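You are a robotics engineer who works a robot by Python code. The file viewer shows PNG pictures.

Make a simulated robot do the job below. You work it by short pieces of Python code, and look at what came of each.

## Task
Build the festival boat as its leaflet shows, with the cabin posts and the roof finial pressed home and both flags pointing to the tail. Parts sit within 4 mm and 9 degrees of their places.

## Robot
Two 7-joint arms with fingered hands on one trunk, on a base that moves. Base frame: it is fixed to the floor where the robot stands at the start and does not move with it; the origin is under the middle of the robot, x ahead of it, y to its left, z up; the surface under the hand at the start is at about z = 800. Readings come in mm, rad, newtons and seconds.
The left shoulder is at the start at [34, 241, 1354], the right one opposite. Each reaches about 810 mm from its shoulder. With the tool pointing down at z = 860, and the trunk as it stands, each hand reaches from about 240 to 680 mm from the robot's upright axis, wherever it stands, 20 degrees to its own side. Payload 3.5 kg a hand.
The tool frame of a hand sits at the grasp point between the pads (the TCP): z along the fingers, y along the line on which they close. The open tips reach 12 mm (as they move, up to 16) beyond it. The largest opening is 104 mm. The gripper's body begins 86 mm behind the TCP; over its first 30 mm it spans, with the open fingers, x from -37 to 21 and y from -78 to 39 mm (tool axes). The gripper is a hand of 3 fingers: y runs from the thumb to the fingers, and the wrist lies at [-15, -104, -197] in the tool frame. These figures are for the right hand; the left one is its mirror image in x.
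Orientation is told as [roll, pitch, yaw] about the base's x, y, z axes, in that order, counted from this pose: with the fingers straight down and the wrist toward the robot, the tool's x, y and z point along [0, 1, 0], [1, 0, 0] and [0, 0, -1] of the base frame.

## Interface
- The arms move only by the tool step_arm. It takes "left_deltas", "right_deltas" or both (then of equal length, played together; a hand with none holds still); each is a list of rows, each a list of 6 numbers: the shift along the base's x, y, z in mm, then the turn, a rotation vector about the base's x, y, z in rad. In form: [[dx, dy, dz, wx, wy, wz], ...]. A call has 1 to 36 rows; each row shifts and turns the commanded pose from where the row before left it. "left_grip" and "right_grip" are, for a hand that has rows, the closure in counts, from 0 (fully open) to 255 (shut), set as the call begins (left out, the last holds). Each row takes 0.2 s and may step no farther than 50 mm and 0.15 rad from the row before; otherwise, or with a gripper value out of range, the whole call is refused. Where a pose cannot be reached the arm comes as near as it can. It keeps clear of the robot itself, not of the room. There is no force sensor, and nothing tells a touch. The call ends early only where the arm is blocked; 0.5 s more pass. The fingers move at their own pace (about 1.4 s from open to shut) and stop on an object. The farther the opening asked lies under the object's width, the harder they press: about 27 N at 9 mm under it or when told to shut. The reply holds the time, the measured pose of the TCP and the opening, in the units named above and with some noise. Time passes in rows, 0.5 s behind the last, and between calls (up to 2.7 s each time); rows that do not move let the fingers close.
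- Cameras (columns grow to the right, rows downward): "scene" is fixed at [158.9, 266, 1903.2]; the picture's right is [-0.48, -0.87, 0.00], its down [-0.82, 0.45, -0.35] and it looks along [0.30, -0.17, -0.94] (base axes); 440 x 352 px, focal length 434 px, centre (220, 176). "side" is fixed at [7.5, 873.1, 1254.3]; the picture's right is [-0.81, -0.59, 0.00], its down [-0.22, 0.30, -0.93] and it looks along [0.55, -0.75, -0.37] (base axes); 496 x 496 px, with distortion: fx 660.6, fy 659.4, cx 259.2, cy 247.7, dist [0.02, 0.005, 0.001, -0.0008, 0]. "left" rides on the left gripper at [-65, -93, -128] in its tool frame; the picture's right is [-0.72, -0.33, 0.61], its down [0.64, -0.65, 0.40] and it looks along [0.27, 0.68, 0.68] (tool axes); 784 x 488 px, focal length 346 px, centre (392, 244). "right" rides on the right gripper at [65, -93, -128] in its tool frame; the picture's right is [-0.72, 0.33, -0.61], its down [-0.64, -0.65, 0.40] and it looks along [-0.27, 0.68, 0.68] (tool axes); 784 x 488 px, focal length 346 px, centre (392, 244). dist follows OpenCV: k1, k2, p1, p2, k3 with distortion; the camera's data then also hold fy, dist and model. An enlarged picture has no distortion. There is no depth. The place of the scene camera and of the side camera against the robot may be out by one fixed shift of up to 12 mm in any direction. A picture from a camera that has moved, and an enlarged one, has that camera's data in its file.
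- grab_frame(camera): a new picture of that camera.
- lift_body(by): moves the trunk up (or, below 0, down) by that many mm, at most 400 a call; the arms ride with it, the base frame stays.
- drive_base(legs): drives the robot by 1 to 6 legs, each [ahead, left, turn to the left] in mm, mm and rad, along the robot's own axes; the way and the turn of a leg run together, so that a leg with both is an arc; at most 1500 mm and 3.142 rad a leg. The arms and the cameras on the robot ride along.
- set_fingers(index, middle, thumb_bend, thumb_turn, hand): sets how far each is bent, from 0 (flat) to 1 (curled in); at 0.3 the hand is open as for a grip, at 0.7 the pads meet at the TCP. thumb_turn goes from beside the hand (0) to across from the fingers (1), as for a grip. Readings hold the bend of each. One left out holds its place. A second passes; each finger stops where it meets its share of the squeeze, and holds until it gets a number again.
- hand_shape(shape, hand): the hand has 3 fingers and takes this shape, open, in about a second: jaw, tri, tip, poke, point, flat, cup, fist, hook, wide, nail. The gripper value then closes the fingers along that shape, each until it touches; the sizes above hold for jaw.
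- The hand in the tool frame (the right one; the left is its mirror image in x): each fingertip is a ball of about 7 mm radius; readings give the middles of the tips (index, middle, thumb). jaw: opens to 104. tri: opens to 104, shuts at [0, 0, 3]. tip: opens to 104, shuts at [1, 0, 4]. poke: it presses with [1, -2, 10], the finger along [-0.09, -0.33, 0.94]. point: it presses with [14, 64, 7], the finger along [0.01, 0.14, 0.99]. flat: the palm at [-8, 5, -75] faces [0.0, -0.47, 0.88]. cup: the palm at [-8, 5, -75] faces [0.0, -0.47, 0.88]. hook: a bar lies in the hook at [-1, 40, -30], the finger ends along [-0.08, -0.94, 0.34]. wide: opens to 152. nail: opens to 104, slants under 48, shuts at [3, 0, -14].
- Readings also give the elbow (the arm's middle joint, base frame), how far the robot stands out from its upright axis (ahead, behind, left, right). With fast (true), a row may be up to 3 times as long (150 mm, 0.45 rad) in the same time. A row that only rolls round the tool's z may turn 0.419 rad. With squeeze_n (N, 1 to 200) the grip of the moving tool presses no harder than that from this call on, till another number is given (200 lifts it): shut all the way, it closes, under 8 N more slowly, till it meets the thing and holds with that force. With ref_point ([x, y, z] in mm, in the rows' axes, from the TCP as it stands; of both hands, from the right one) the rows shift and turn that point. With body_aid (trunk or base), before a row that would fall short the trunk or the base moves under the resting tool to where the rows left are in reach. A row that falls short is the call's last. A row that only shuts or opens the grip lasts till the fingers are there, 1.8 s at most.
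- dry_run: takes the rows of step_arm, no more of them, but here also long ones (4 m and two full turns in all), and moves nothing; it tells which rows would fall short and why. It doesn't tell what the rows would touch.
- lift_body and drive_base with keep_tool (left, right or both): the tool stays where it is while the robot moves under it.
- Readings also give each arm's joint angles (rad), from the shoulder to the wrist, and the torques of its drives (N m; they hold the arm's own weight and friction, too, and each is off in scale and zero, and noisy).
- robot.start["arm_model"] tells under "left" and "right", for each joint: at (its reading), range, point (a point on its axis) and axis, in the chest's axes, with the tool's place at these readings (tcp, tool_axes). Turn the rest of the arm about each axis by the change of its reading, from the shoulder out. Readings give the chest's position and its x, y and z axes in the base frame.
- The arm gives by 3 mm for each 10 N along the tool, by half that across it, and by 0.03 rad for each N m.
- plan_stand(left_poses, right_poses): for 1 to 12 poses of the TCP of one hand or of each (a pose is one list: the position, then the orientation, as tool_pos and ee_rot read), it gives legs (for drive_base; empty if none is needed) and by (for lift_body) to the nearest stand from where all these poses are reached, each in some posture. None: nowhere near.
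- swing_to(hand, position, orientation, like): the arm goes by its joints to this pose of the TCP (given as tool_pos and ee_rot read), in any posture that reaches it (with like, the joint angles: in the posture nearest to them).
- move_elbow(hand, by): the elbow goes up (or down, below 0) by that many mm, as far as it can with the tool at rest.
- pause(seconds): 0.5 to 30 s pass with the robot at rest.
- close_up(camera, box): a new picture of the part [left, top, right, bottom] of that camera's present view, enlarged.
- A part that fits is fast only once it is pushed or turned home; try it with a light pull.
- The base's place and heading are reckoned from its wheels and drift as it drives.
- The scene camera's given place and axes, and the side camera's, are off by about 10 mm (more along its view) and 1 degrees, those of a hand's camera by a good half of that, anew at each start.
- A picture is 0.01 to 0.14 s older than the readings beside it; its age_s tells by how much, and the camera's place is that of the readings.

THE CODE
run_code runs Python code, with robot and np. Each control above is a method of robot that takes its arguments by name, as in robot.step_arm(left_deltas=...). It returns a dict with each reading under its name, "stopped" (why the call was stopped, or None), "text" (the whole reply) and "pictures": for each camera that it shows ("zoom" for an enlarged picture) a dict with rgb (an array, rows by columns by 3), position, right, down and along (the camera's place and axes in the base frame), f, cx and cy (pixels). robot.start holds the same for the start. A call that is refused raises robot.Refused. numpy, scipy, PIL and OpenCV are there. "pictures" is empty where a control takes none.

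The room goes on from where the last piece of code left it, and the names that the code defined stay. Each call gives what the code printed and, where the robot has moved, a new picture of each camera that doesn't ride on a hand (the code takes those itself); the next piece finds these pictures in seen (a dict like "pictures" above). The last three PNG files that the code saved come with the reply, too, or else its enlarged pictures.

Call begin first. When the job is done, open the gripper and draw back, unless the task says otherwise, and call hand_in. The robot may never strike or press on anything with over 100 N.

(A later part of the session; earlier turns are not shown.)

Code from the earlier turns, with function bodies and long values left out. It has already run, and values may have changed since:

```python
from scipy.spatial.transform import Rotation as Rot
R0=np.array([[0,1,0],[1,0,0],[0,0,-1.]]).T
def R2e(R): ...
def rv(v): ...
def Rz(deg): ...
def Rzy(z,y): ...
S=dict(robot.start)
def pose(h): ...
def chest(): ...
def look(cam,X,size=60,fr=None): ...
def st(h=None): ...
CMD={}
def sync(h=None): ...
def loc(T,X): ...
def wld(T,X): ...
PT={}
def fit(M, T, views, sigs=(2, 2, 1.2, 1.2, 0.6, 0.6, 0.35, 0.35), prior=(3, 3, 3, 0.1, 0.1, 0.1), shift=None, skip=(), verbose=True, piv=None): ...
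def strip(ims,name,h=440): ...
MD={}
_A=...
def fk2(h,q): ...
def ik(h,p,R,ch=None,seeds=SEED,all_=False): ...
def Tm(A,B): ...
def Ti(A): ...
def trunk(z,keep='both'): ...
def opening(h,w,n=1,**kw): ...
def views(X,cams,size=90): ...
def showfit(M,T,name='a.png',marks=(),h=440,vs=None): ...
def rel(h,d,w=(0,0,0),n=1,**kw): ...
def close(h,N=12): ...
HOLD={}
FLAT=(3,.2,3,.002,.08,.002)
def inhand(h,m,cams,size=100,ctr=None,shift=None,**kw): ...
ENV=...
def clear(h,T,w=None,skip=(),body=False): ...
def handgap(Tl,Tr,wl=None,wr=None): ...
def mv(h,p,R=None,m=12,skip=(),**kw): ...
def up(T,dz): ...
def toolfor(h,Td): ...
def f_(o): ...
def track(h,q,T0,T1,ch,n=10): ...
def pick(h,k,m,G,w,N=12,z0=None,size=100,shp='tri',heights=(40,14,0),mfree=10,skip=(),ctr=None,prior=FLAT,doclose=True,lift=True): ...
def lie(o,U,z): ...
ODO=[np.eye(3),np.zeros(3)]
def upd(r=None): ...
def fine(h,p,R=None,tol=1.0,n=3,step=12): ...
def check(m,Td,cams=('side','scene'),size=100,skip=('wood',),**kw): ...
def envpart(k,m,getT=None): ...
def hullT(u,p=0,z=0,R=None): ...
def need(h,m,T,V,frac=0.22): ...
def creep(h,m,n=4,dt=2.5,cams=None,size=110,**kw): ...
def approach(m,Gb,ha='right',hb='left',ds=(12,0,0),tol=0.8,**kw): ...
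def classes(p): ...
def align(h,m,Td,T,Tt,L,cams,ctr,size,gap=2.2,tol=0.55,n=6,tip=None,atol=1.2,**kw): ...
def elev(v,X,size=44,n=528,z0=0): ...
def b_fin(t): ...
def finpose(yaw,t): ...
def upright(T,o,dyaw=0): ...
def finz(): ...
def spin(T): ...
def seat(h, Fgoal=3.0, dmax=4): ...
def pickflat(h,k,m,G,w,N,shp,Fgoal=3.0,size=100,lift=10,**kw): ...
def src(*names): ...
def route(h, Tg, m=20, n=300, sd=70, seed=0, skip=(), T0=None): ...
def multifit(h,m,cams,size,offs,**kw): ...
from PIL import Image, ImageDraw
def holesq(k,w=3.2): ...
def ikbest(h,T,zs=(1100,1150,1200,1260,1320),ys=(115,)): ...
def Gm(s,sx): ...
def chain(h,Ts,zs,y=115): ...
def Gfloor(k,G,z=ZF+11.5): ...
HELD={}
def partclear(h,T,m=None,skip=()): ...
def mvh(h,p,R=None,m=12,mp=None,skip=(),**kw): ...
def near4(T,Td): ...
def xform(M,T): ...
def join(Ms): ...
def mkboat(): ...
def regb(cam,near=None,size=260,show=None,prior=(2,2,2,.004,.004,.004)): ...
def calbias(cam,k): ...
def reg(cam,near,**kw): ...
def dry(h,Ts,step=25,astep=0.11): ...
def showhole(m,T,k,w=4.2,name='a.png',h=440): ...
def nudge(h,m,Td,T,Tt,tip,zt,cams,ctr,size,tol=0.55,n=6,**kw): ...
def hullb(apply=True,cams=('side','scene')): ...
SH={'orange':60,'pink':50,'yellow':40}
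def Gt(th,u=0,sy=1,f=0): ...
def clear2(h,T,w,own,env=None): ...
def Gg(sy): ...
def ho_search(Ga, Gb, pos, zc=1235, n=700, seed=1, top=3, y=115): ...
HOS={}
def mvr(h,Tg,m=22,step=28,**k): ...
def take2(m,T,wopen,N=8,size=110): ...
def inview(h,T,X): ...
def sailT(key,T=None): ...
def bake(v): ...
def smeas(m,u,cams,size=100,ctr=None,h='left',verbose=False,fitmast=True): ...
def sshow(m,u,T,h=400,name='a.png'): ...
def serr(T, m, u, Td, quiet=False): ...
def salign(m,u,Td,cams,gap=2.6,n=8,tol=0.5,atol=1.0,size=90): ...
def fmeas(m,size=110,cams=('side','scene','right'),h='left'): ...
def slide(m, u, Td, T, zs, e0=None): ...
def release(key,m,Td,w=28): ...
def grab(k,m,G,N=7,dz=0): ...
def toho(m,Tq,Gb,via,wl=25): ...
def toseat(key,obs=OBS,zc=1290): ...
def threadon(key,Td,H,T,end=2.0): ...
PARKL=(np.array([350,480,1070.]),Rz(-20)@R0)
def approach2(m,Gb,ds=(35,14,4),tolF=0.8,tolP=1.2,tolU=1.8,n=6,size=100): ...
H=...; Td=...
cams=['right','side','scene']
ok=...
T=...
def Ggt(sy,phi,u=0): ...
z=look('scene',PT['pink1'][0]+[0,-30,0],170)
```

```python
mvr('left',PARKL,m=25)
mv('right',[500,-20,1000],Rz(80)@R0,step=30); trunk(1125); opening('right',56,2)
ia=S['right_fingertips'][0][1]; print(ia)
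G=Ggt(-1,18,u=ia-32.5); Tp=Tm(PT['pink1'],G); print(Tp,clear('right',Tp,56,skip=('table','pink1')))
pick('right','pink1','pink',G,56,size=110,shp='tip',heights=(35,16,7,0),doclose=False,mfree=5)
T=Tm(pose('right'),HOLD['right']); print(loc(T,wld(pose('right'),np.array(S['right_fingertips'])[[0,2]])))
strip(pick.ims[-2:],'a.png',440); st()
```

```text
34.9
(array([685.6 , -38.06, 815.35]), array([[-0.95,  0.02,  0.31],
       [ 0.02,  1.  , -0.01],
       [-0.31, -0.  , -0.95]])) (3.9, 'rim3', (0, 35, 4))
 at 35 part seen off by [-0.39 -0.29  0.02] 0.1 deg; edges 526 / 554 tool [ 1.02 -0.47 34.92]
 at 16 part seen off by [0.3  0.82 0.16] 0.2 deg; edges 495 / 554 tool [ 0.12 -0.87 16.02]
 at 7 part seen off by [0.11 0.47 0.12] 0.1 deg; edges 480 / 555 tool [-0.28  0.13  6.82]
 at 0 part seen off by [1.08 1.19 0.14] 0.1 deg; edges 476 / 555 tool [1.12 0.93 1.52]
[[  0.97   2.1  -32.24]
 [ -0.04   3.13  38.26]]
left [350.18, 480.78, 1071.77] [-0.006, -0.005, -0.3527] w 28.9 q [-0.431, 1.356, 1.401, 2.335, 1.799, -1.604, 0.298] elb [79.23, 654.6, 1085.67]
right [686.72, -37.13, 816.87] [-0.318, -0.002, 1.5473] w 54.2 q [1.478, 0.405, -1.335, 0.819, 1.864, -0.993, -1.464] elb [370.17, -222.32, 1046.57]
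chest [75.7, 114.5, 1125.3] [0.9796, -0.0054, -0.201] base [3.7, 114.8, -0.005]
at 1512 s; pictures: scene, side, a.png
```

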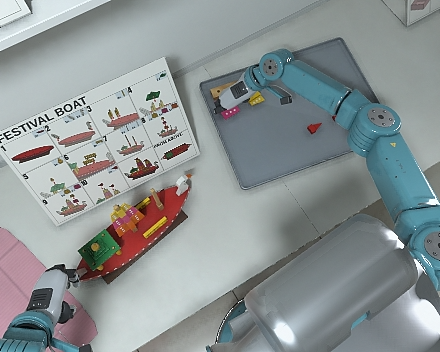

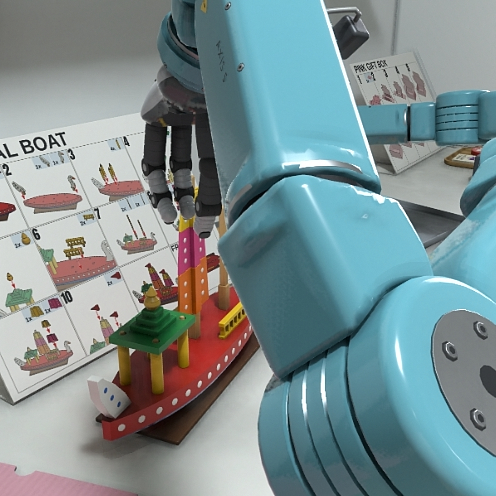

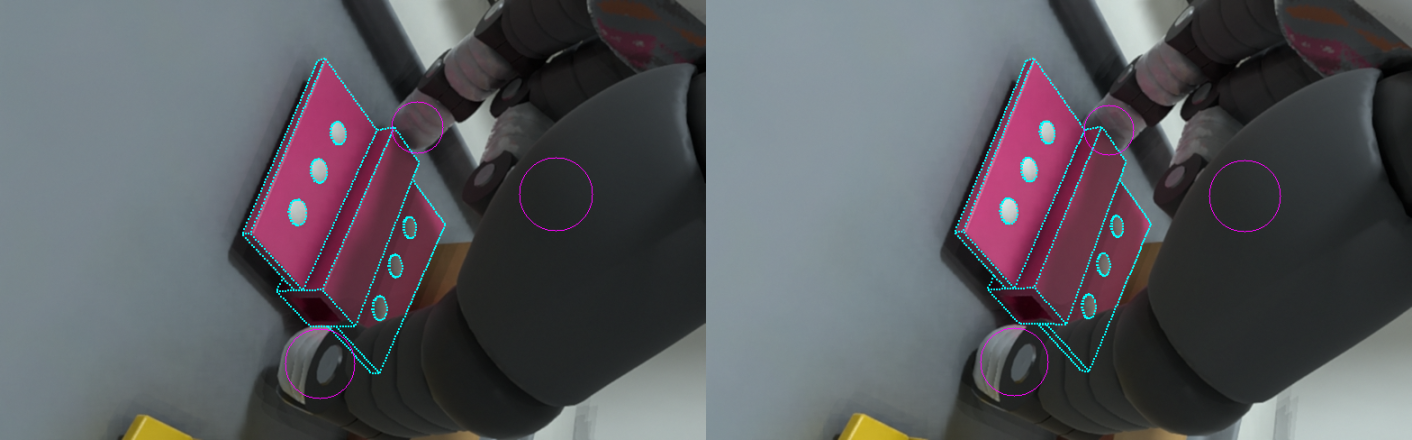

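```python
rel('right',[-0.5,0,-1.7]); close('right',7); HOLD['right']=Ti(Ggt(-1,18)); rel('right',[-3,-2,14],n=5); ENV.pop('pink1',None); HELD['right']='pink'; creep.R=G[1]
T=creep('right','pink',n=1,cams=['right'],size=100,prior=(3,3,3,.2,.2,.2)); need('right','pink',T,fit.views); showfit(MD['pink'],T,name='b.png')
if abs(S['right_gripper_width']-42.6)<3:
    Tn=lie([580,-70],[-0.02,-1],810.72); rel('right',[0,0,12],n=2)
    Tt=toolfor('right',up(Tn,22)); mvh('right',Tt[0],Tt[1],m=3,step=20)
    for dz in(5,1.0):
        T=inhand('right','pink',['right'],100,verbose=False); Tt=toolfor('right',up(Tn,dz)); fine('right',Tt[0],Tt[1],step=5,n=1)
    T=inhand('right','pink',['right'],100,verbose=False); print(T)
    opening('right',57,2); rel('right',[0,0,25],n=4)
    v=look('right',Tn[0],100); PT['pink1']=fit(MD['pink'],Tn,[v],prior=FLAT); envpart('pink1','pink'); showfit(MD['pink'],PT['pink1'])
```

```text
right closed 43.8 [[-1.4, 28.9, 3.3], [-8.1, -2.9, -50.8], [-1.0, -29.8, 3.2]]
1516.4 [-1.6   3.59  0.04] [1.09 0.53 2.03] 43.1 px [396.7 247.1]
right err [-2.37  0.55 -3.94] [-0.17 -0.07  0.16] deg
right err [1.4  1.35 2.31] [-0.14  0.05 -0.02] deg
(array([579.12, -69.98, 813.34]), array([[ 1.  , -0.01,  0.  ],
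       [ 0.  ,  0.02, -1.  ],
       [ 0.01,  1.  ,  0.02]]))
fit: d [-0.1   0.01 -2.34] [-0.03  1.99 -0.01] shift  [(480, 0.09)] sd [0.16 0.17 0.15 0.1  0.19 0.1 ]
at 1525 s; pictures: scene, side, b.png, a.png
```

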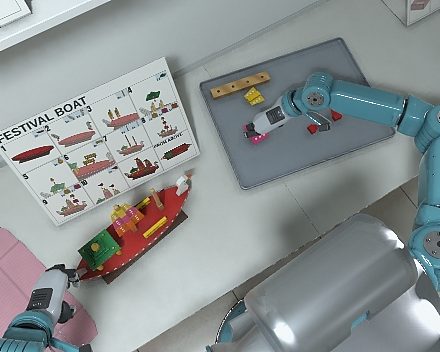

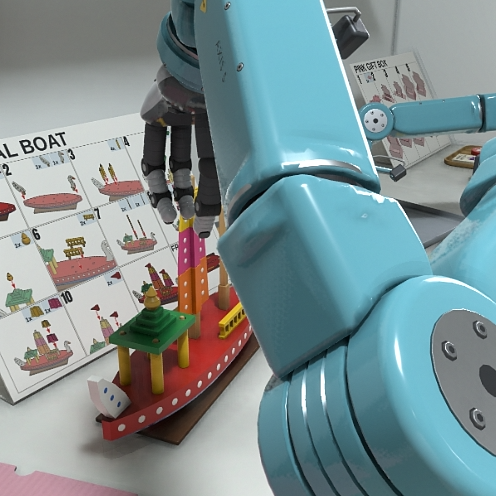

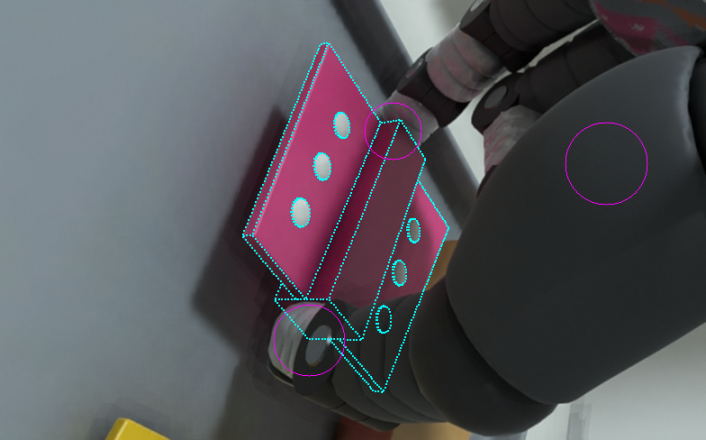

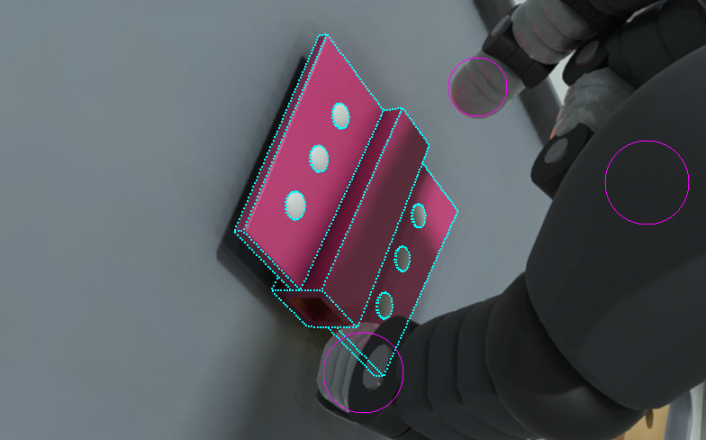

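```python
HELD.pop('right',None)
G=Ggt(-1,-5); G=(G[0]+[0,0.3,0],G[1])
pick('right','pink1','pink',G,57,size=110,shp='tip',heights=(25,10,0),doclose=False,mfree=3)
T=Tm(pose('right'),HOLD['right']); tp=loc(T,wld(pose('right'),np.array(S['right_fingertips'])[[0,2]])); print(tp)
if np.abs(tp[:,0]).max()<2.2 and tp[:,1].max()<3.2:
    grab('pink1','pink',G,dz=-(tp[:,1].mean()-1.2) if tp[:,1].mean()>2 else 0)
    mvh('right',[540,-70,960],Rz(50)@R0,step=28); trunk(1235)
    TqB=HOS['bow-'][0][1]; print(TqB); Gb=Gt(55,5,-1); Tb=Tm(TqB,Gb); st()
    Ts=[(np.array([400,400,1170.]),Rz(-20)@R0),(Tb[0]-60*Tb[1][:,2]+[0,60,40],Tb[1]),Tb]
    chain('left',Ts,[1235]*3); print(dry('left',Ts)); print(_A['left'][5])
```

```text
right err [-1.75 -1.51 -3.35] [ 0.2   0.1  -0.07] deg
 at 25 part seen off by [ 0.64 -0.67 -0.12] 0.1 deg; edges 446 / 557 tool [ 0.45 -0.21 24.85]
 at 10 part seen off by [ 0.32 -1.8  -0.19] 0.2 deg; edges 427 / 557 tool [ 0.45 -0.71  9.05]
 at 0 part seen off by [ 0.27 -0.6  -0.02] 0.0 deg; edges 408 / 557 tool [ 0.35 -1.71  0.05]
[[ -0.67   0.98 -35.  ]
 [ -0.13   1.94  38.4 ]]
right closed 41.4 [[-1.1, 28.1, 3.8], [-8.9, -4.0, -56.4], [0.2, -30.4, 3.0]]
1535.1 [ 0.64  4.43 -0.34] [ 1.37 -0.43  0.17] 41.3 px [389.  249.8]
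1536.1 [ 0.65  4.39 -0.39] [ 1.39 -0.42  0.19] 41.3 px [391.3 245.3]
(array([ 542.29,   70.2 , 1028.93]), array([[-0.48, -0.03, -0.88],
       [-0.86, -0.17,  0.48],
       [-0.16,  0.99,  0.05]]))
left [351.08, 480.78, 1070.17] [-0.006, -0.008, -0.3527] w 28.9 q [-0.63, 1.234, 1.04, 2.391, 1.471, -1.3, 0.209] elb [21.03, 647.69, 1165.77]
right [541.23, -70.77, 958.87] [-0.001, 0.006, 0.8753] w 42.8 q [1.538, 0.859, -1.62, 1.649, 1.538, -0.789, -0.115] elb [274.0, -335.94, 1202.57]
chest [40.8, 114.9, 1234.5] [0.9944, -0.0054, -0.1054] base [3.7, 114.8, -0.005]
[ 400.  400. 1170.] 1235 0.13 [-0.1   1.88  0.59  2.27  1.72 -1.09  0.56] [ 103.  638. 1332.] (126.0, 'mastL1')
[ 531.  195. 1080.] 1235 0.04 [-1.11  2.4   1.    1.66  2.49 -0.69  2.04] [ 288.  541. 1301.] (40.7, 'mastS2')
[ 538.   76. 1030.] 1235 -1.0 [-1.15  2.57  1.01  1.58  2.41 -0.46  2.23] [ 316.  499. 1300.] (73.7, 'mastS2')
(22, 'every row is in reach')
[[-1.15  2.97]
 [-0.4   2.57]
 [-2.57  2.57]
 [ 0.03  2.51]
 [-2.86  2.86]
 [-2.01  2.01]
 [-3.    3.  ]]
at 1542 s; pictures: scene, side, 5109_zoom.png, 5114_zoom.png, 5117_zoom.png
```

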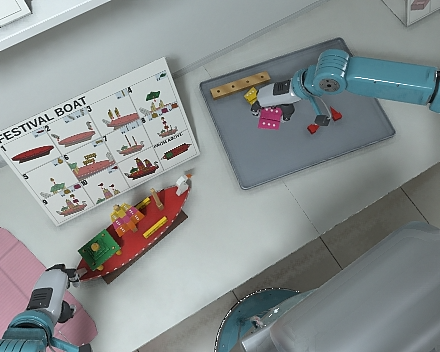

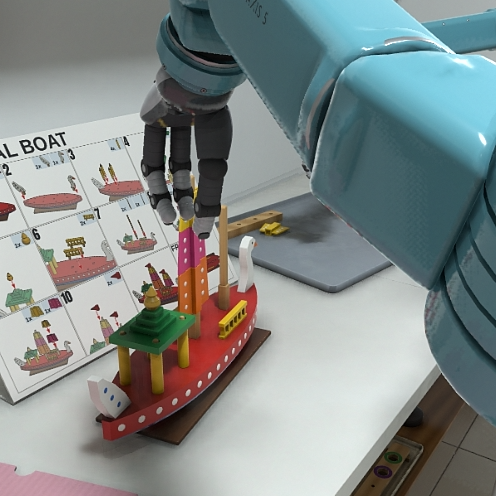

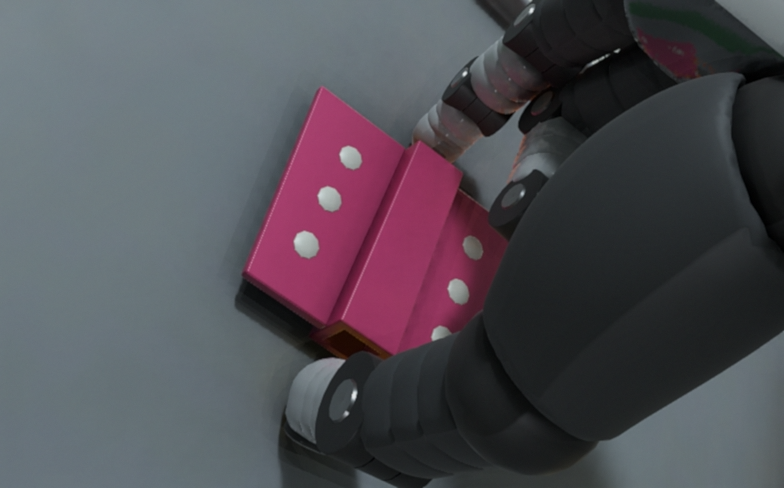

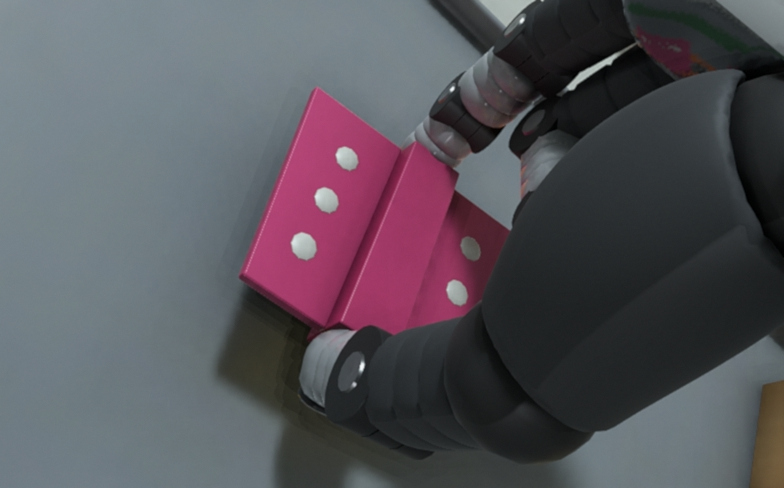

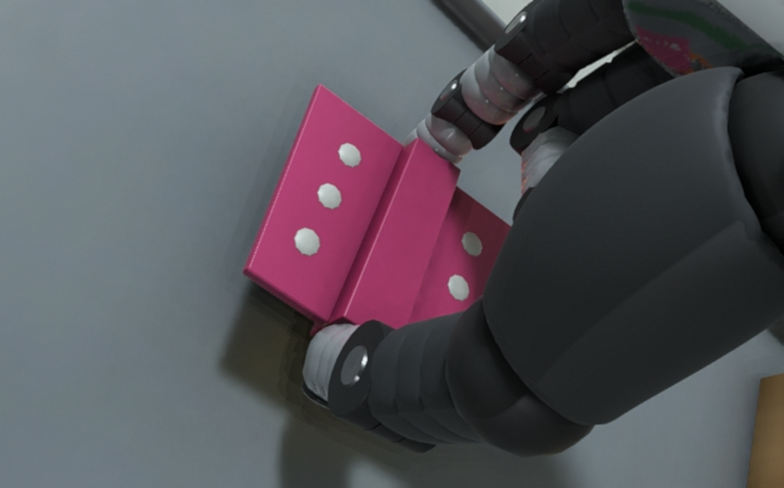

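```python
q0=np.array(S['left_joint angles']); c,C=chest()
Pn=(np.array([400,470,1150.]),Rz(-10)@R0)
o=ik('left',*Pn,seeds=[[1.9,1.4,-1.4,2.3,1.3,-1.3,0.6]]); print(f_(o)); q1=o[1]
for t in np.linspace(0,1,11):
    P,Rt,ps,As=fk2('left',q0+t*(q1-q0)); T=(C@P+c,C@Rt); print(T[0].round(),(C@ps[3]+c).round(),clear('left',T)[:2])
```

```text
(0.26, [1.72, 1.57, -1.16, 2.25, 1.53, -1.36, 0.54], [89.0, 657.0, 1245.0])
[ 351.  482. 1070.] [  23.  648. 1166.] (135.2, 'finial')
[ 364.  459. 1076.] [  47.  649. 1162.] (120.9, 'y1')
[ 375.  441. 1084.] [  70.  650. 1164.] (104.5, 'y1')
[ 383.  428. 1092.] [  88.  651. 1171.] (95.7, 'y1')
[ 390.  420. 1101.] [ 103.  651. 1183.] (93.6, 'mastL1')
[ 395.  419. 1110.] [ 112.  652. 1197.] (93.9, 'mastL1')
[ 399.  423. 1119.] [ 115.  653. 1212.] (99.0, 'mastL1')
[ 401.  431. 1128.] [ 114.  654. 1225.] (108.2, 'mastL1')
[ 402.  443. 1136.] [ 108.  655. 1236.] (120.7, 'mastL1')
[ 401.  456. 1144.] [ 100.  656. 1243.] (135.3, 'mastL1')
[ 400.  470. 1150.] [  89.  657. 1245.] (150.1, 'mastL1')
at 1542 s; pictures: none, as the robot has not moved
```

```python
def swing(h,T,like):
    A,t=ODO; r=upd(robot.swing_to(hand=h,position=[float(a) for a in A.T@(T[0]-t)],orientation=[float(a) for a in R2e(A.T@T[1])],like=[float(a) for a in like])); sync(h); return r
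swing('left',Pn,q1); st()
TqB=(HOS['bow-'][1][1][0]+[-15,0,5],HOS['bow-'][1][1][1]); print(TqB); Tb=Tm(TqB,Gb)
Tl=Tm(hullT(88,0,60),Gt(-55,5,1))
Ts=[(Tb[0]-60*Tb[1][:,2]+[0,60,50],Tb[1]),(Tb[0]-60*Tb[1][:,2],Tb[1]),Tb,(Tb[0]+[0,20,30],Tb[1]),up(Tl,160),up(Tl,110),Tl]
chain('left',Ts,[1235]*4+[1320]*3); print(dry('left',Ts[:3]))
```

```text
left [400.48, 469.09, 1148.77] [0.0, 0.0, -0.1727] w 28.9 q [0.965, 1.576, -0.433, 2.255, 1.522, -1.34, 0.541] elb [84.33, 658.9, 1248.87]
right [541.73, -70.97, 959.17] [-0.001, 0.006, 0.8753] w 41.0 q [1.538, 0.853, -1.635, 1.639, 1.543, -0.775, -0.122] elb [276.2, -334.74, 1201.97]
chest [40.1, 114.8, 1239.2] [0.9947, -0.0054, -0.1026] base [3.7, 114.8, -0.005]
(array([ 507.26,   82.47, 1076.52]), array([[-0.55, -0.01, -0.84],
       [-0.82, -0.19,  0.54],
       [-0.17,  0.98,  0.1 ]]))
[ 501.  208. 1139.] 1235 0.33 [ 1.59  0.85 -1.3   1.71  2.01 -1.21  2.4 ] [ 277.  565. 1222.] (72.3, 'mastL1')
[ 501.  148. 1089.] 1235 0.51 [ 1.5   0.72 -1.34  1.72  1.86 -1.08  2.49] [ 301.  533. 1197.] (72.2, 'mastS2')
[ 503.   89. 1078.] 1235 0.41 [ 1.49  0.56 -1.37  1.66  1.77 -1.04  2.59] [ 325.  492. 1189.] (93.7, 'mastS2')
[ 503.  109. 1108.] 1235 0.41 [ 1.56  0.62 -1.36  1.68  1.84 -1.08  2.58] [ 319.  507. 1208.] (105.8, 'mastS2')
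[ 497.  257. 1077.] 1320 0.14 [ 1.75 -0.07 -2.17  1.35  1.15 -1.87  1.29] [ 338.  309. 1341.] (70.0, 'mastS2')
[ 497.  257. 1027.] 1320 0.11 [ 1.57 -0.07 -2.11  1.25  0.97 -1.89  1.27] [ 337.  311. 1288.] (24.0, 'mastS2')
[497. 257. 917.] 1320 0.12 [ 1.12 -0.11 -1.81  0.87  0.4  -1.83  1.09] [ 295.  294. 1169.] (10.0, 'mastS2')
(19, 'every row is in reach')
at 1546 s; pictures: scene, side
```

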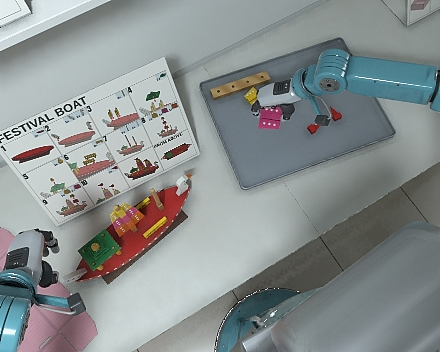

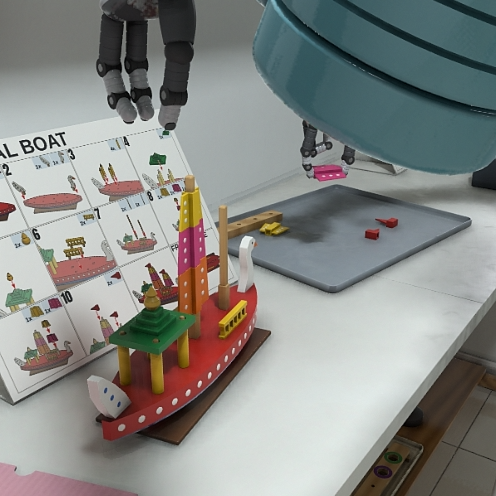

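```python
Gb=Gt(51,5,-1)
toho('pink',TqB,Gb,[])
T,ok=approach2('pink',Gb,size=100); print(ok); showfit(MD['pink'],T); print(handgap(pose('left'),pose('right'))); st()
```

```text
right err [ 1.21 -2.75 -0.  ] [-0.06  0.07 -0.08] deg
fit: d [-0.13  0.71  1.23] [-0.02 -1.28  1.01] shift  [(378, 0.12)] sd [0.2  0.58 0.41 0.48 0.26 0.5 ]
[ 0.83  3.67 -1.64]
gaps 5.4 4.3
 taker off by [-46.64  -0.33  38.06]
 taker off by [-29.6    1.73  22.01]
 taker off by [-9.41 -0.37  8.4 ]
 taker off by [-3.25 -0.12  2.78]
 taker off by [ 0.47 -0.35  0.16]
True
(4.3, [-0.0, -27.0, -18.0], [0.0, -34.0, -18.0])
left [503.49, 85.42, 1076.17] [-0.149, 1.4, 1.5033] w 25.0 q [1.108, 0.424, -0.845, 1.733, 1.393, -1.37, 2.686] elb [311.68, 454.87, 1095.77]
right [508.49, 77.72, 1080.27] [0.247, 0.075, -0.5857] w 40.3 q [1.717, 0.333, -1.475, 1.843, 1.023, -1.751, 2.101] elb [356.66, -200.82, 1246.37]
chest [40.4, 114.2, 1234.7] [0.9943, -0.0054, -0.1062] base [3.7, 114.8, -0.005]
at 1560 s; pictures: scene, side, a.png
```

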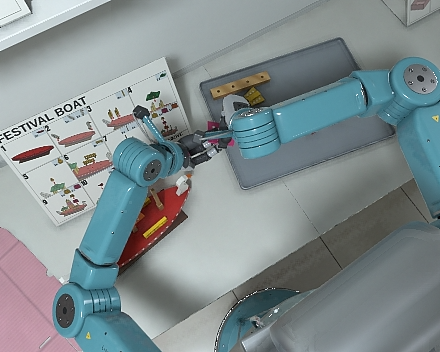

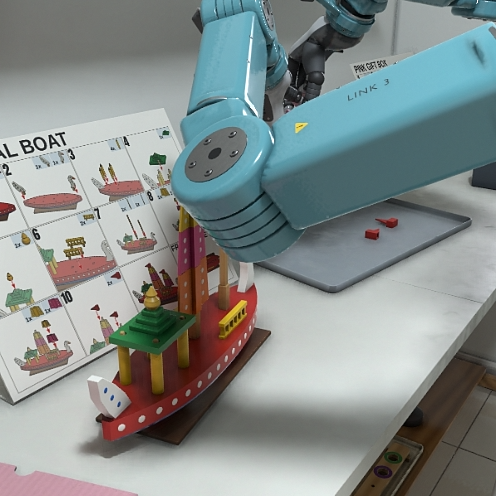

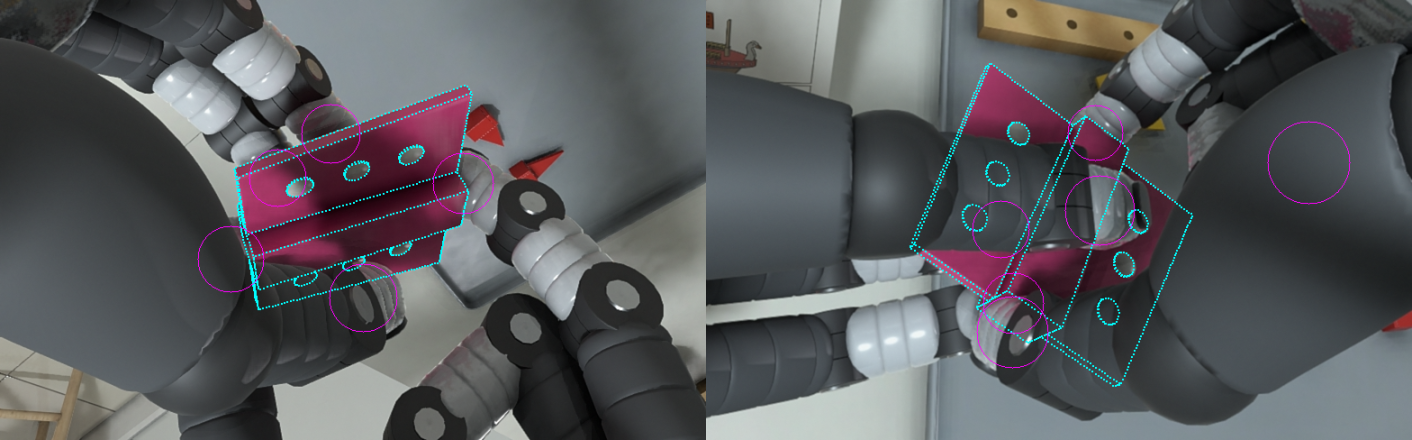

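```python
def armclear(h,q=None,ch=None):
    q=S[h+'_joint angles'] if q is None else q; c,C=ch or chest(); P,Rt,ps,As=fk2(h,np.array(q)); ps=ps@C.T+c; o=[]
    for a,b,r in((ps[1],ps[3],68),(ps[3],ps[5],62)):
        X=a+np.linspace(0,1,15)[:,None]*(b-a); o+=[(round(float(f(X).min()-r)),k) for k,f in ENV.items()]
    return min(o)
print(armclear('left'),[handgap(pose('left'),(pose('right')[0]-d*pose('right')[1][:,2],pose('right')[1]),10,56)[0] for d in(0,10,20,30,44)])
T=take2('pink',T,56)
mvh('right',CMD['right'][0]+[-10,-100,10],step=28)
PARKR=(np.array([470,-230,1030.]),Rz(20)@R0); mvr('right',PARKR,m=25)
trunk(1320); print(armclear('left')); st()
Td=sailT('p2s'); H=142.5-35; Tl=toolfor('left',up(Td,H+60)); print(Tl,clear2('left',toolfor('left',Td),26,'mastS2'))
q=np.array(S['left_joint angles']); T0=pose('left'); w=Rot.from_matrix(Tl[1]@T0[1].T).as_rotvec(); Tp=T0
for t in np.linspace(0,1,7)[1:]:
    Tx=(T0[0]+t*(Tl[0]-T0[0]),rv(w*t)@T0[1]); m_,q,e=track('left',q,Tp,Tx,chest(),3); Tp=Tx; print(m_,q.round(2),armclear('left',q),clear('left',Tx)[:2],partclear('left',Tx))
print(dry('left',[Tl,toolfor('left',Td)]))
```

```text
(70, 'mastL1') [8.5, 7.8, 7.0, 9.9, 18.5]
left closed 11.5 [[-8.8, 12.3, 3.9], [9.5, 12.3, 3.9], [0.2, -13.1, 2.1]]
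fit: d [0.03 0.14 0.63] [ 0.6  -0.01  1.7 ] shift [ 0.   -0.    0.16  1.28  0.02 -0.01] [(335, 0.08), (356, 0.13), (28, 0.05)] sd [0.32 0.22 0.12 0.3  0.17 0.22]
(array([-2.38, -0.34,  6.94]), array([[ 0.63, -0.03,  0.78],
       [-0.01, -1.  , -0.03],
       [ 0.78,  0.01, -0.63]])) 10.6 [[-7.5, 12.4, 4.4], [9.5, 12.3, 3.9], [0.2, -13.1, 2.1]]
(93, 'mastL1')
left [501.79, 85.42, 1075.27] [-0.138, 1.399, 1.5133] w 8.7 q [0.932, 0.401, -0.897, 1.58, 1.335, -1.236, 2.494] elb [273.49, 451.16, 1149.27]
right [468.07, -229.89, 1028.17] [-0.002, 0.0, 0.3503] w 57.5 q [1.454, 1.321, -1.681, 1.922, 1.187, -0.712, 0.4] elb [139.42, -411.88, 1295.17]
chest [23.0, 115.4, 1318.0] [0.9985, -0.0055, -0.0551] base [3.7, 114.8, -0.005]
(array([ 496.85,  257.55, 1084.24]), array([[-0.13,  0.98, -0.15],
       [ 0.62,  0.2 ,  0.76],
       [ 0.78,  0.01, -0.63]])) (16.6, 'mastS2')
0.55 [ 1.21  0.38 -1.11  1.41  1.47 -1.46  2.25] (131, 'mastL1') (93.6, 'mastS2') (150.3, 'part-mastS2')
0.43 [ 1.49  0.3  -1.43  1.24  1.59 -1.58  2.  ] (176, 'mastL1') (90.2, 'mastS2') (130.8, 'part-mastS2')
0.34 [ 1.67  0.17 -1.7   1.14  1.61 -1.66  1.76] (210, 'mastL1') (90.8, 'mastS2') (107.4, 'part-mastS2')
0.28 [ 1.76  0.07 -1.89  1.15  1.53 -1.73  1.57] (228, 'mastL1') (87.3, 'mastS2') (74.6, 'part-mastS2')
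0.23 [ 1.8   0.01 -2.03  1.27  1.37 -1.78  1.44] (231, 'mastL1') (78.2, 'mastS2') (58.6, 'part-mastS2')
0.18 [ 1.82 -0.02 -2.16  1.47  1.17 -1.83  1.36] (219, 'mastL1') (72.5, 'y1') (39.8, 'part-y1')
(22, 'every row is in reach')
at 1572 s; pictures: scene, side, a.png
```

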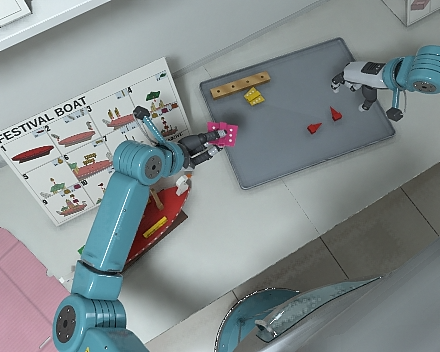

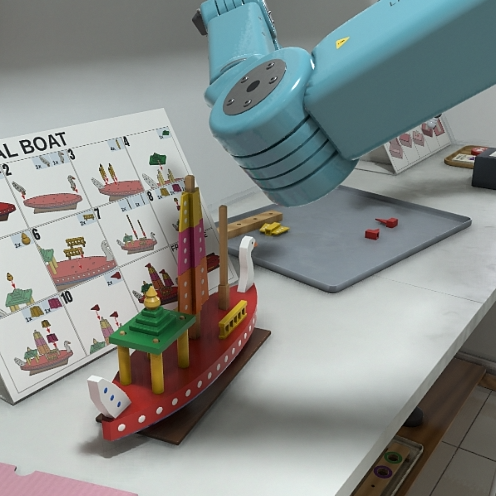

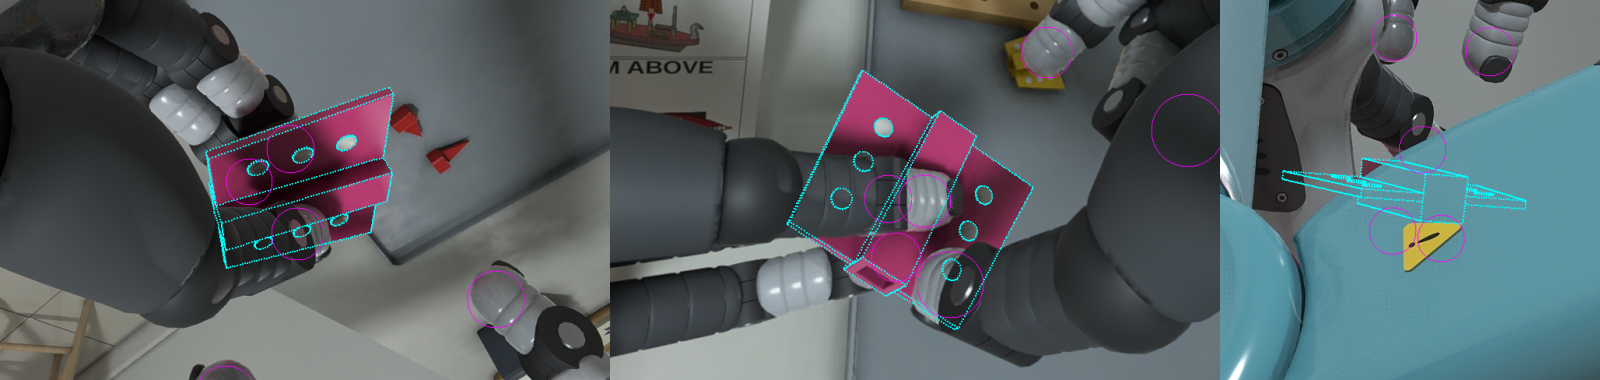

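```python
mvh('left',Tl[0],Tl[1],step=22,astep=0.09); print(armclear('left'))
Tl=toolfor('left',up(Td,H+16)); mvh('left',Tl[0],Tl[1],step=10,m=8)
cams=['left','side','scene']
T,Tt=smeas('pink',88,cams,100,ctr=hullT(88,0,155)[0]); serr(T,'pink',88,Td); sshow('pink',88,T,h=400,name='b.png'); st()
```

```text
(211, 'mastL1')
   opening vs mast top [ 2.22 -1.63 17.33] deg [-3.47 -2.43 -1.53] [228, 121, 0] [289, 332, 0]
left [497.14, 256.62, 1041.17] [0.888, -0.005, 0.1963] w 11.4 q [1.656, 0.002, -2.1, 1.41, 1.011, -1.866, 1.34] elb [345.22, 330.38, 1310.97]
right [468.67, -229.79, 1029.57] [-0.002, 0.0, 0.3493] w 57.5 q [1.484, 1.323, -1.707, 1.925, 1.192, -0.712, 0.401] elb [142.42, -412.18, 1298.37]
chest [22.3, 116.1, 1317.0] [0.9984, -0.0055, -0.0557] base [3.7, 114.8, -0.005]
at 1580 s; pictures: scene, side, b.png
```

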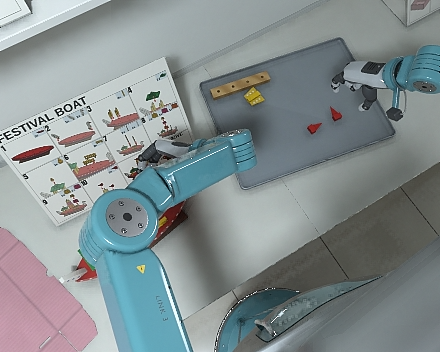

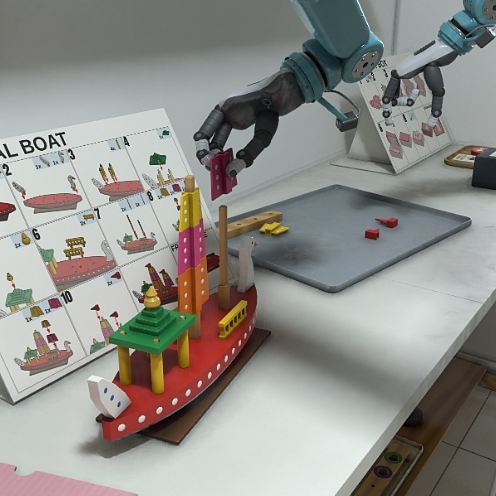

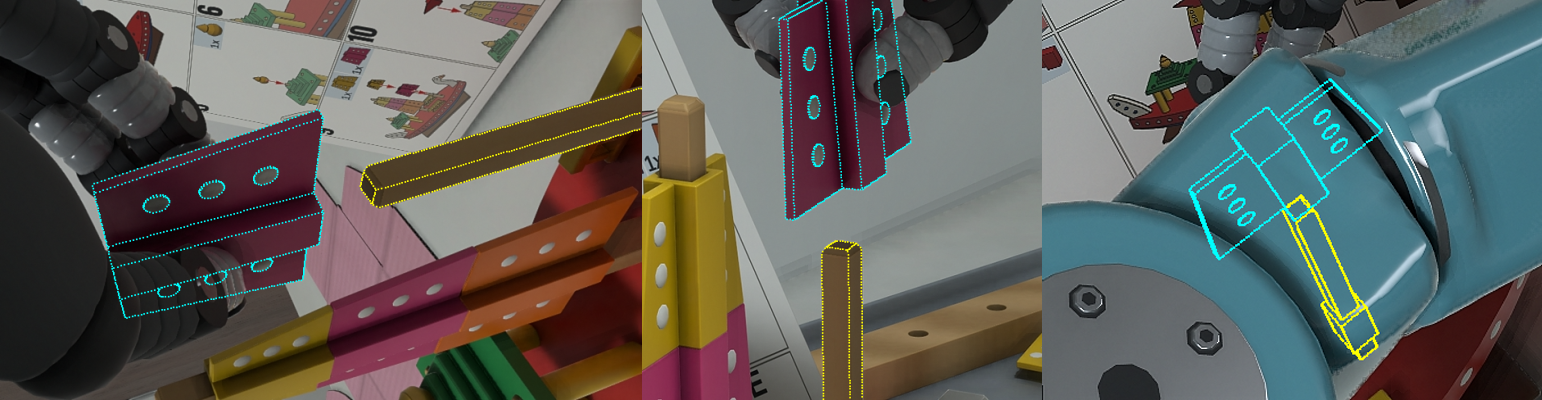

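```python
cams=['left','side']
T,Tt,ok=salign('pink',88,Td,cams); print(ok,S['left_joint angles'],Ti(HOLD['left'])); sshow('pink',88,T,h=420,name='b.png'); print(dry('left',[toolfor('left',Td)]),clear2('left',toolfor('left',Td),26,'mastS2'))
```

```text
opening vs mast top [ 2.26 -1.65 17.35] deg [-3.56 -2.41 -1.52] [213, 132] [291, 289]
   opening vs mast top [-0.08  1.79  4.49] deg [ 2.6   0.16 -0.78] [190, 121] [314, 430]
   opening vs mast top [0.49 0.21 2.08] deg [-0.1  -0.09 -0.19] [185, 112] [315, 447]
True [1.564, -0.03, -2.077, 1.302, 0.941, -1.916, 1.316] (array([-1.56, -0.17,  6.09]), array([[ 0.6 ,  0.01,  0.8 ],
       [ 0.03, -1.  , -0.01],
       [ 0.8 ,  0.03, -0.6 ]]))
(3, 'every row is in reach') (16.8, 'mastS2')
at 1582 s; pictures: scene, side, b.png
```

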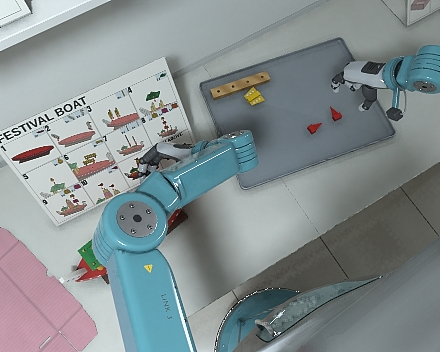

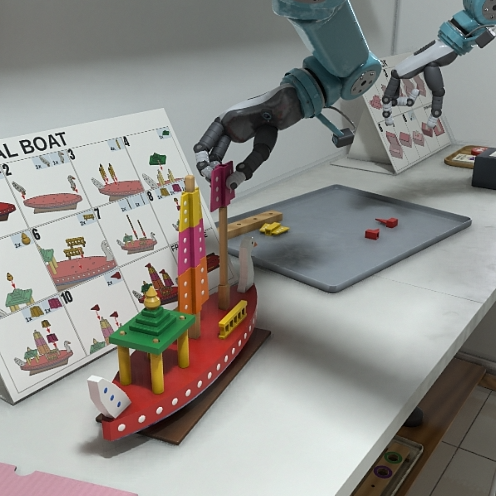

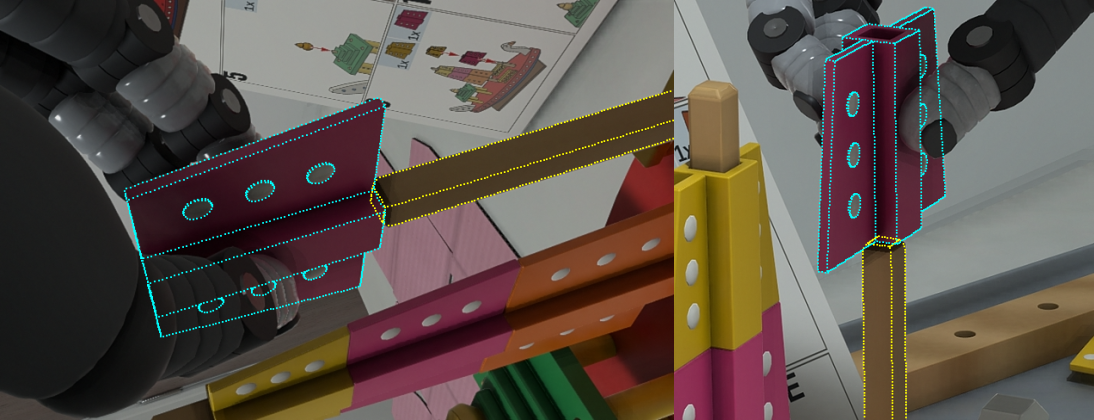

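```python
def fmeas(m,size=110,cams=('side','left'),h='left'):
    T0=Tm(pose(h),HOLD[h]); V=[v for v in views(wld(T0,MD[m]['A'].mean(0)),cams,size) if v is not None]; sh=[]
    for v in V:
        s=0.1
        if v['cam'] in('left','right'):
            D=regb(v['cam'],hullT(20,0,45)[0],240); s=1.0
            if D is not None and regb.n>300: v['D']=D; s=0.3
        sh.append(s)
    T=fit(MD[m],T0,V,shift=sh,verbose=False,prior=(2,2,2,.04,.04,.04)); need(h,m,T,fit.views); HOLD[h]=Tm(Ti(pose(h)),T); return T
T,ok=threadon('p2s',Td,H,T); print(ok,regb.n,S['left_joint angles'],clear2('left',pose('left'),28,'mastS2'))
showfit(MD['pink'],T,h=400)
```

```text
opening vs mast top [0.49 0.21 2.08] deg [-0.1  -0.09 -0.19] [185, 112] [315, 447]
   part err (bow,port,up) [  0.35   0.41 109.45] deg [-0.13  0.01 -0.13]
   part err (bow,port,up) [ -1.24   0.78 103.5 ] deg [-0.27 -0.02  0.08]
   part err (bow,port,up) [ 0.24 -0.31 93.6 ] deg [-0.23 -0.06  0.11]
   part err (bow,port,up) [-0.68 -0.15 76.46] deg [1.25 1.45 2.5 ]
   part err (bow,port,up) [ 1.45  0.15 56.78] deg [0.73 1.38 1.36]
   part err (bow,port,up) [-0.7  -1.97 34.25] deg [0.26 0.62 0.16]
   part err (bow,port,up) [-1.04 -0.51 16.76] deg [-0.23  0.49  0.47]
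   part err (bow,port,up) [-0.09  0.12  8.97] deg [-0.21  0.5   0.38]
   part err (bow,port,up) [ 0.05 -0.88  1.71] deg [-0.21  0.52  0.37]
True 1129 [1.145, -0.031, -1.813, 1.033, 0.426, -1.854, 1.157] (18.5, 'mastS2')
at 1592 s; pictures: scene, side, a.png
```

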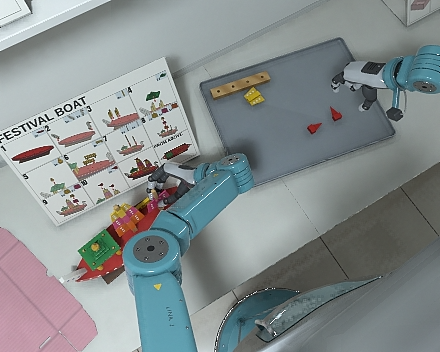

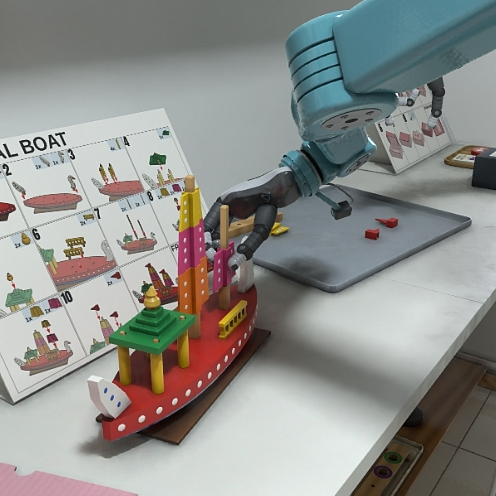

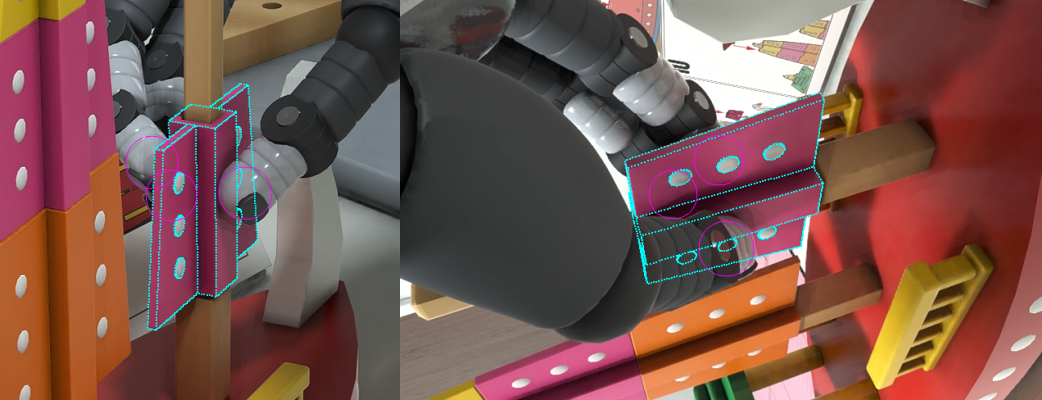

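```python
print(dry('left',[(CMD['left'][0]-70*pose('left')[1][:,2]+[0,0,43],CMD['left'][1])]))
release('p2s','pink',Td)
mvr('left',(np.array([440,230,1130.]),R0),m=22); print(armclear('left'))
PARKL=(np.array([380,440,1130.]),Rz(-15)@R0); mvr('left',PARKL,m=25)
hullb(); T=check('pink',Td,('side','scene'),size=100,skip=()); showfit(MD['pink'],T,h=400); st()
```

```text
(3, 'every row is in reach')
(243, 'mastL1')
   part err (bow,port,up) [ 0.06 -0.07  0.  ] deg [ 0.   -0.    0.04]
[1476, 1553]
   part err (bow,port,up) [ 0.43 -0.23  0.03] deg [ 0.   -0.09 -1.38]
left [379.59, 439.78, 1129.47] [-0.001, 0.002, -0.2627] w 24.6 q [1.408, 1.602, -1.326, 2.375, 1.243, -1.033, 0.614] elb [66.13, 655.4, 1319.07]
right [468.67, -230.09, 1029.47] [-0.003, 0.0, 0.3483] w 57.5 q [1.477, 1.319, -1.71, 1.92, 1.187, -0.703, 0.403] elb [140.52, -414.08, 1301.67]
chest [21.6, 115.7, 1320.1] [0.9985, -0.0055, -0.0544] base [3.7, 114.8, -0.005]
at 1602 s; pictures: scene, side, a.png
```

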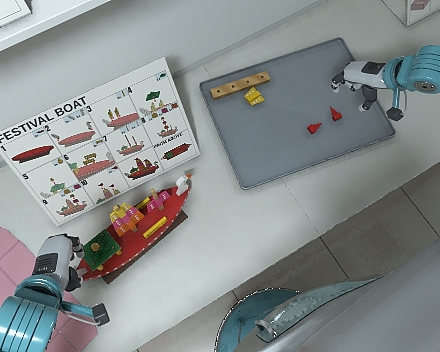

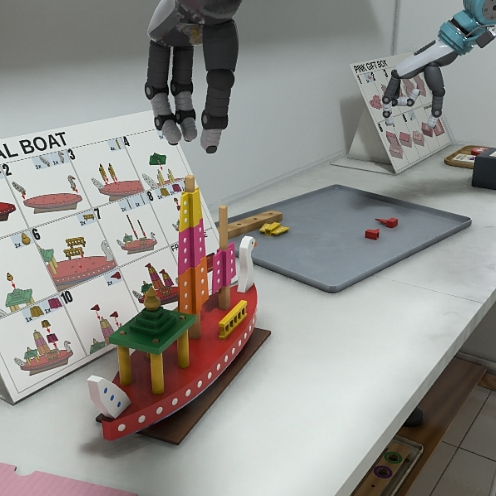

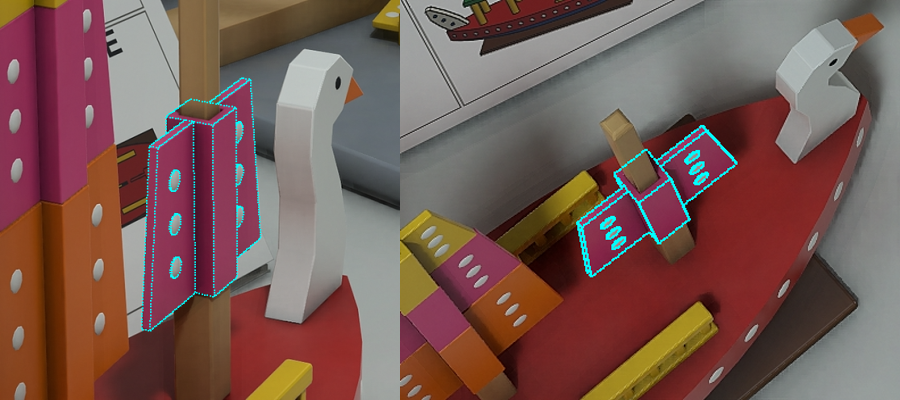

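```python
PARKL=(np.array([540,490,1110.]),Rz(-15)@R0)
chain('left',[PARKL]*3,[1320,1230,1125]); mvr('left',PARKL,m=25)
v=look('scene',PT['yel1'][0],100); T=fit(MD['yellow'],PT['yel1'],[v],prior=FLAT); PT['yel1']=T
trunk(1200); opening('right',47); mv('right',[580,-150,950],Rz(-60)@R0,step=30); trunk(1130)
G=Ggt(-1,-8); G=(G[0]+[0,0.3,0],G[1]); print(clear('right',Tm(PT['yel1'],G),47,skip=('table','yel1')))
pick('right','yel1','yellow',G,47,size=100,shp='tip',heights=(30,12,0),doclose=False,mfree=4)
T=Tm(pose('right'),HOLD['right']); tp=loc(T,wld(pose('right'),np.array(S['right_fingertips'])[[0,2]])); print(tp); strip(pick.ims[-2:],'a.png',440); st()
```

```text
[ 540.  490. 1110.] 1320 0.21 [ 1.27  1.16 -1.14  1.63  1.32 -1.05  0.19] [ 179.  621. 1280.] (152.9, 'y1')
[ 540.  490. 1110.] 1230 0.73 [ 1.54  1.2  -1.13  1.68  1.42 -1.25  0.21] [ 194.  627. 1222.] (152.9, 'y1')
[ 540.  490. 1110.] 1125 0.46 [ 1.99  1.19 -1.22  1.66  1.56 -1.48  0.23] [ 224.  625. 1160.] (152.9, 'y1')
fit: d [-1.27 -0.   -0.18] [-0.01 -0.06 -0.01] shift  [(409, 0.09)] sd [0.11 0.2  0.11 0.11 0.22 0.11]
(15.9, 'holder', (2, 39, -14))
 at 30 part seen off by [-0.99  1.16  0.03] 0.2 deg; edges 360 / 465 tool [-0.19 -0.37 30.25]
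 at 12 part seen off by [-0.09  1.08  0.07] 0.2 deg; edges 378 / 465 tool [ 0.41  1.23 11.85]
 at 0 part seen off by [0.65 0.9  0.02] 0.2 deg; edges 386 / 465 tool [0.31 0.03 0.15]
[[  0.07   1.58 -31.23]
 [  0.24   0.96  30.76]]
left [539.78, 489.83, 1109.17] [-0.001, 0.002, -0.2607] w 24.6 q [1.925, 1.201, -1.162, 1.681, 1.543, -1.491, 0.234] elb [225.84, 624.44, 1157.87]
right [679.74, -116.03, 815.97] [0.145, -0.004, -1.4287] w 46.6 q [1.588, 0.195, -1.67, 0.831, 0.906, -1.585, 2.185] elb [387.05, -160.31, 1065.97]
chest [72.5, 115.5, 1130.5] [0.9807, -0.0054, -0.1953] base [3.7, 114.8, -0.005]
at 1619 s; pictures: scene, side, a.png
```

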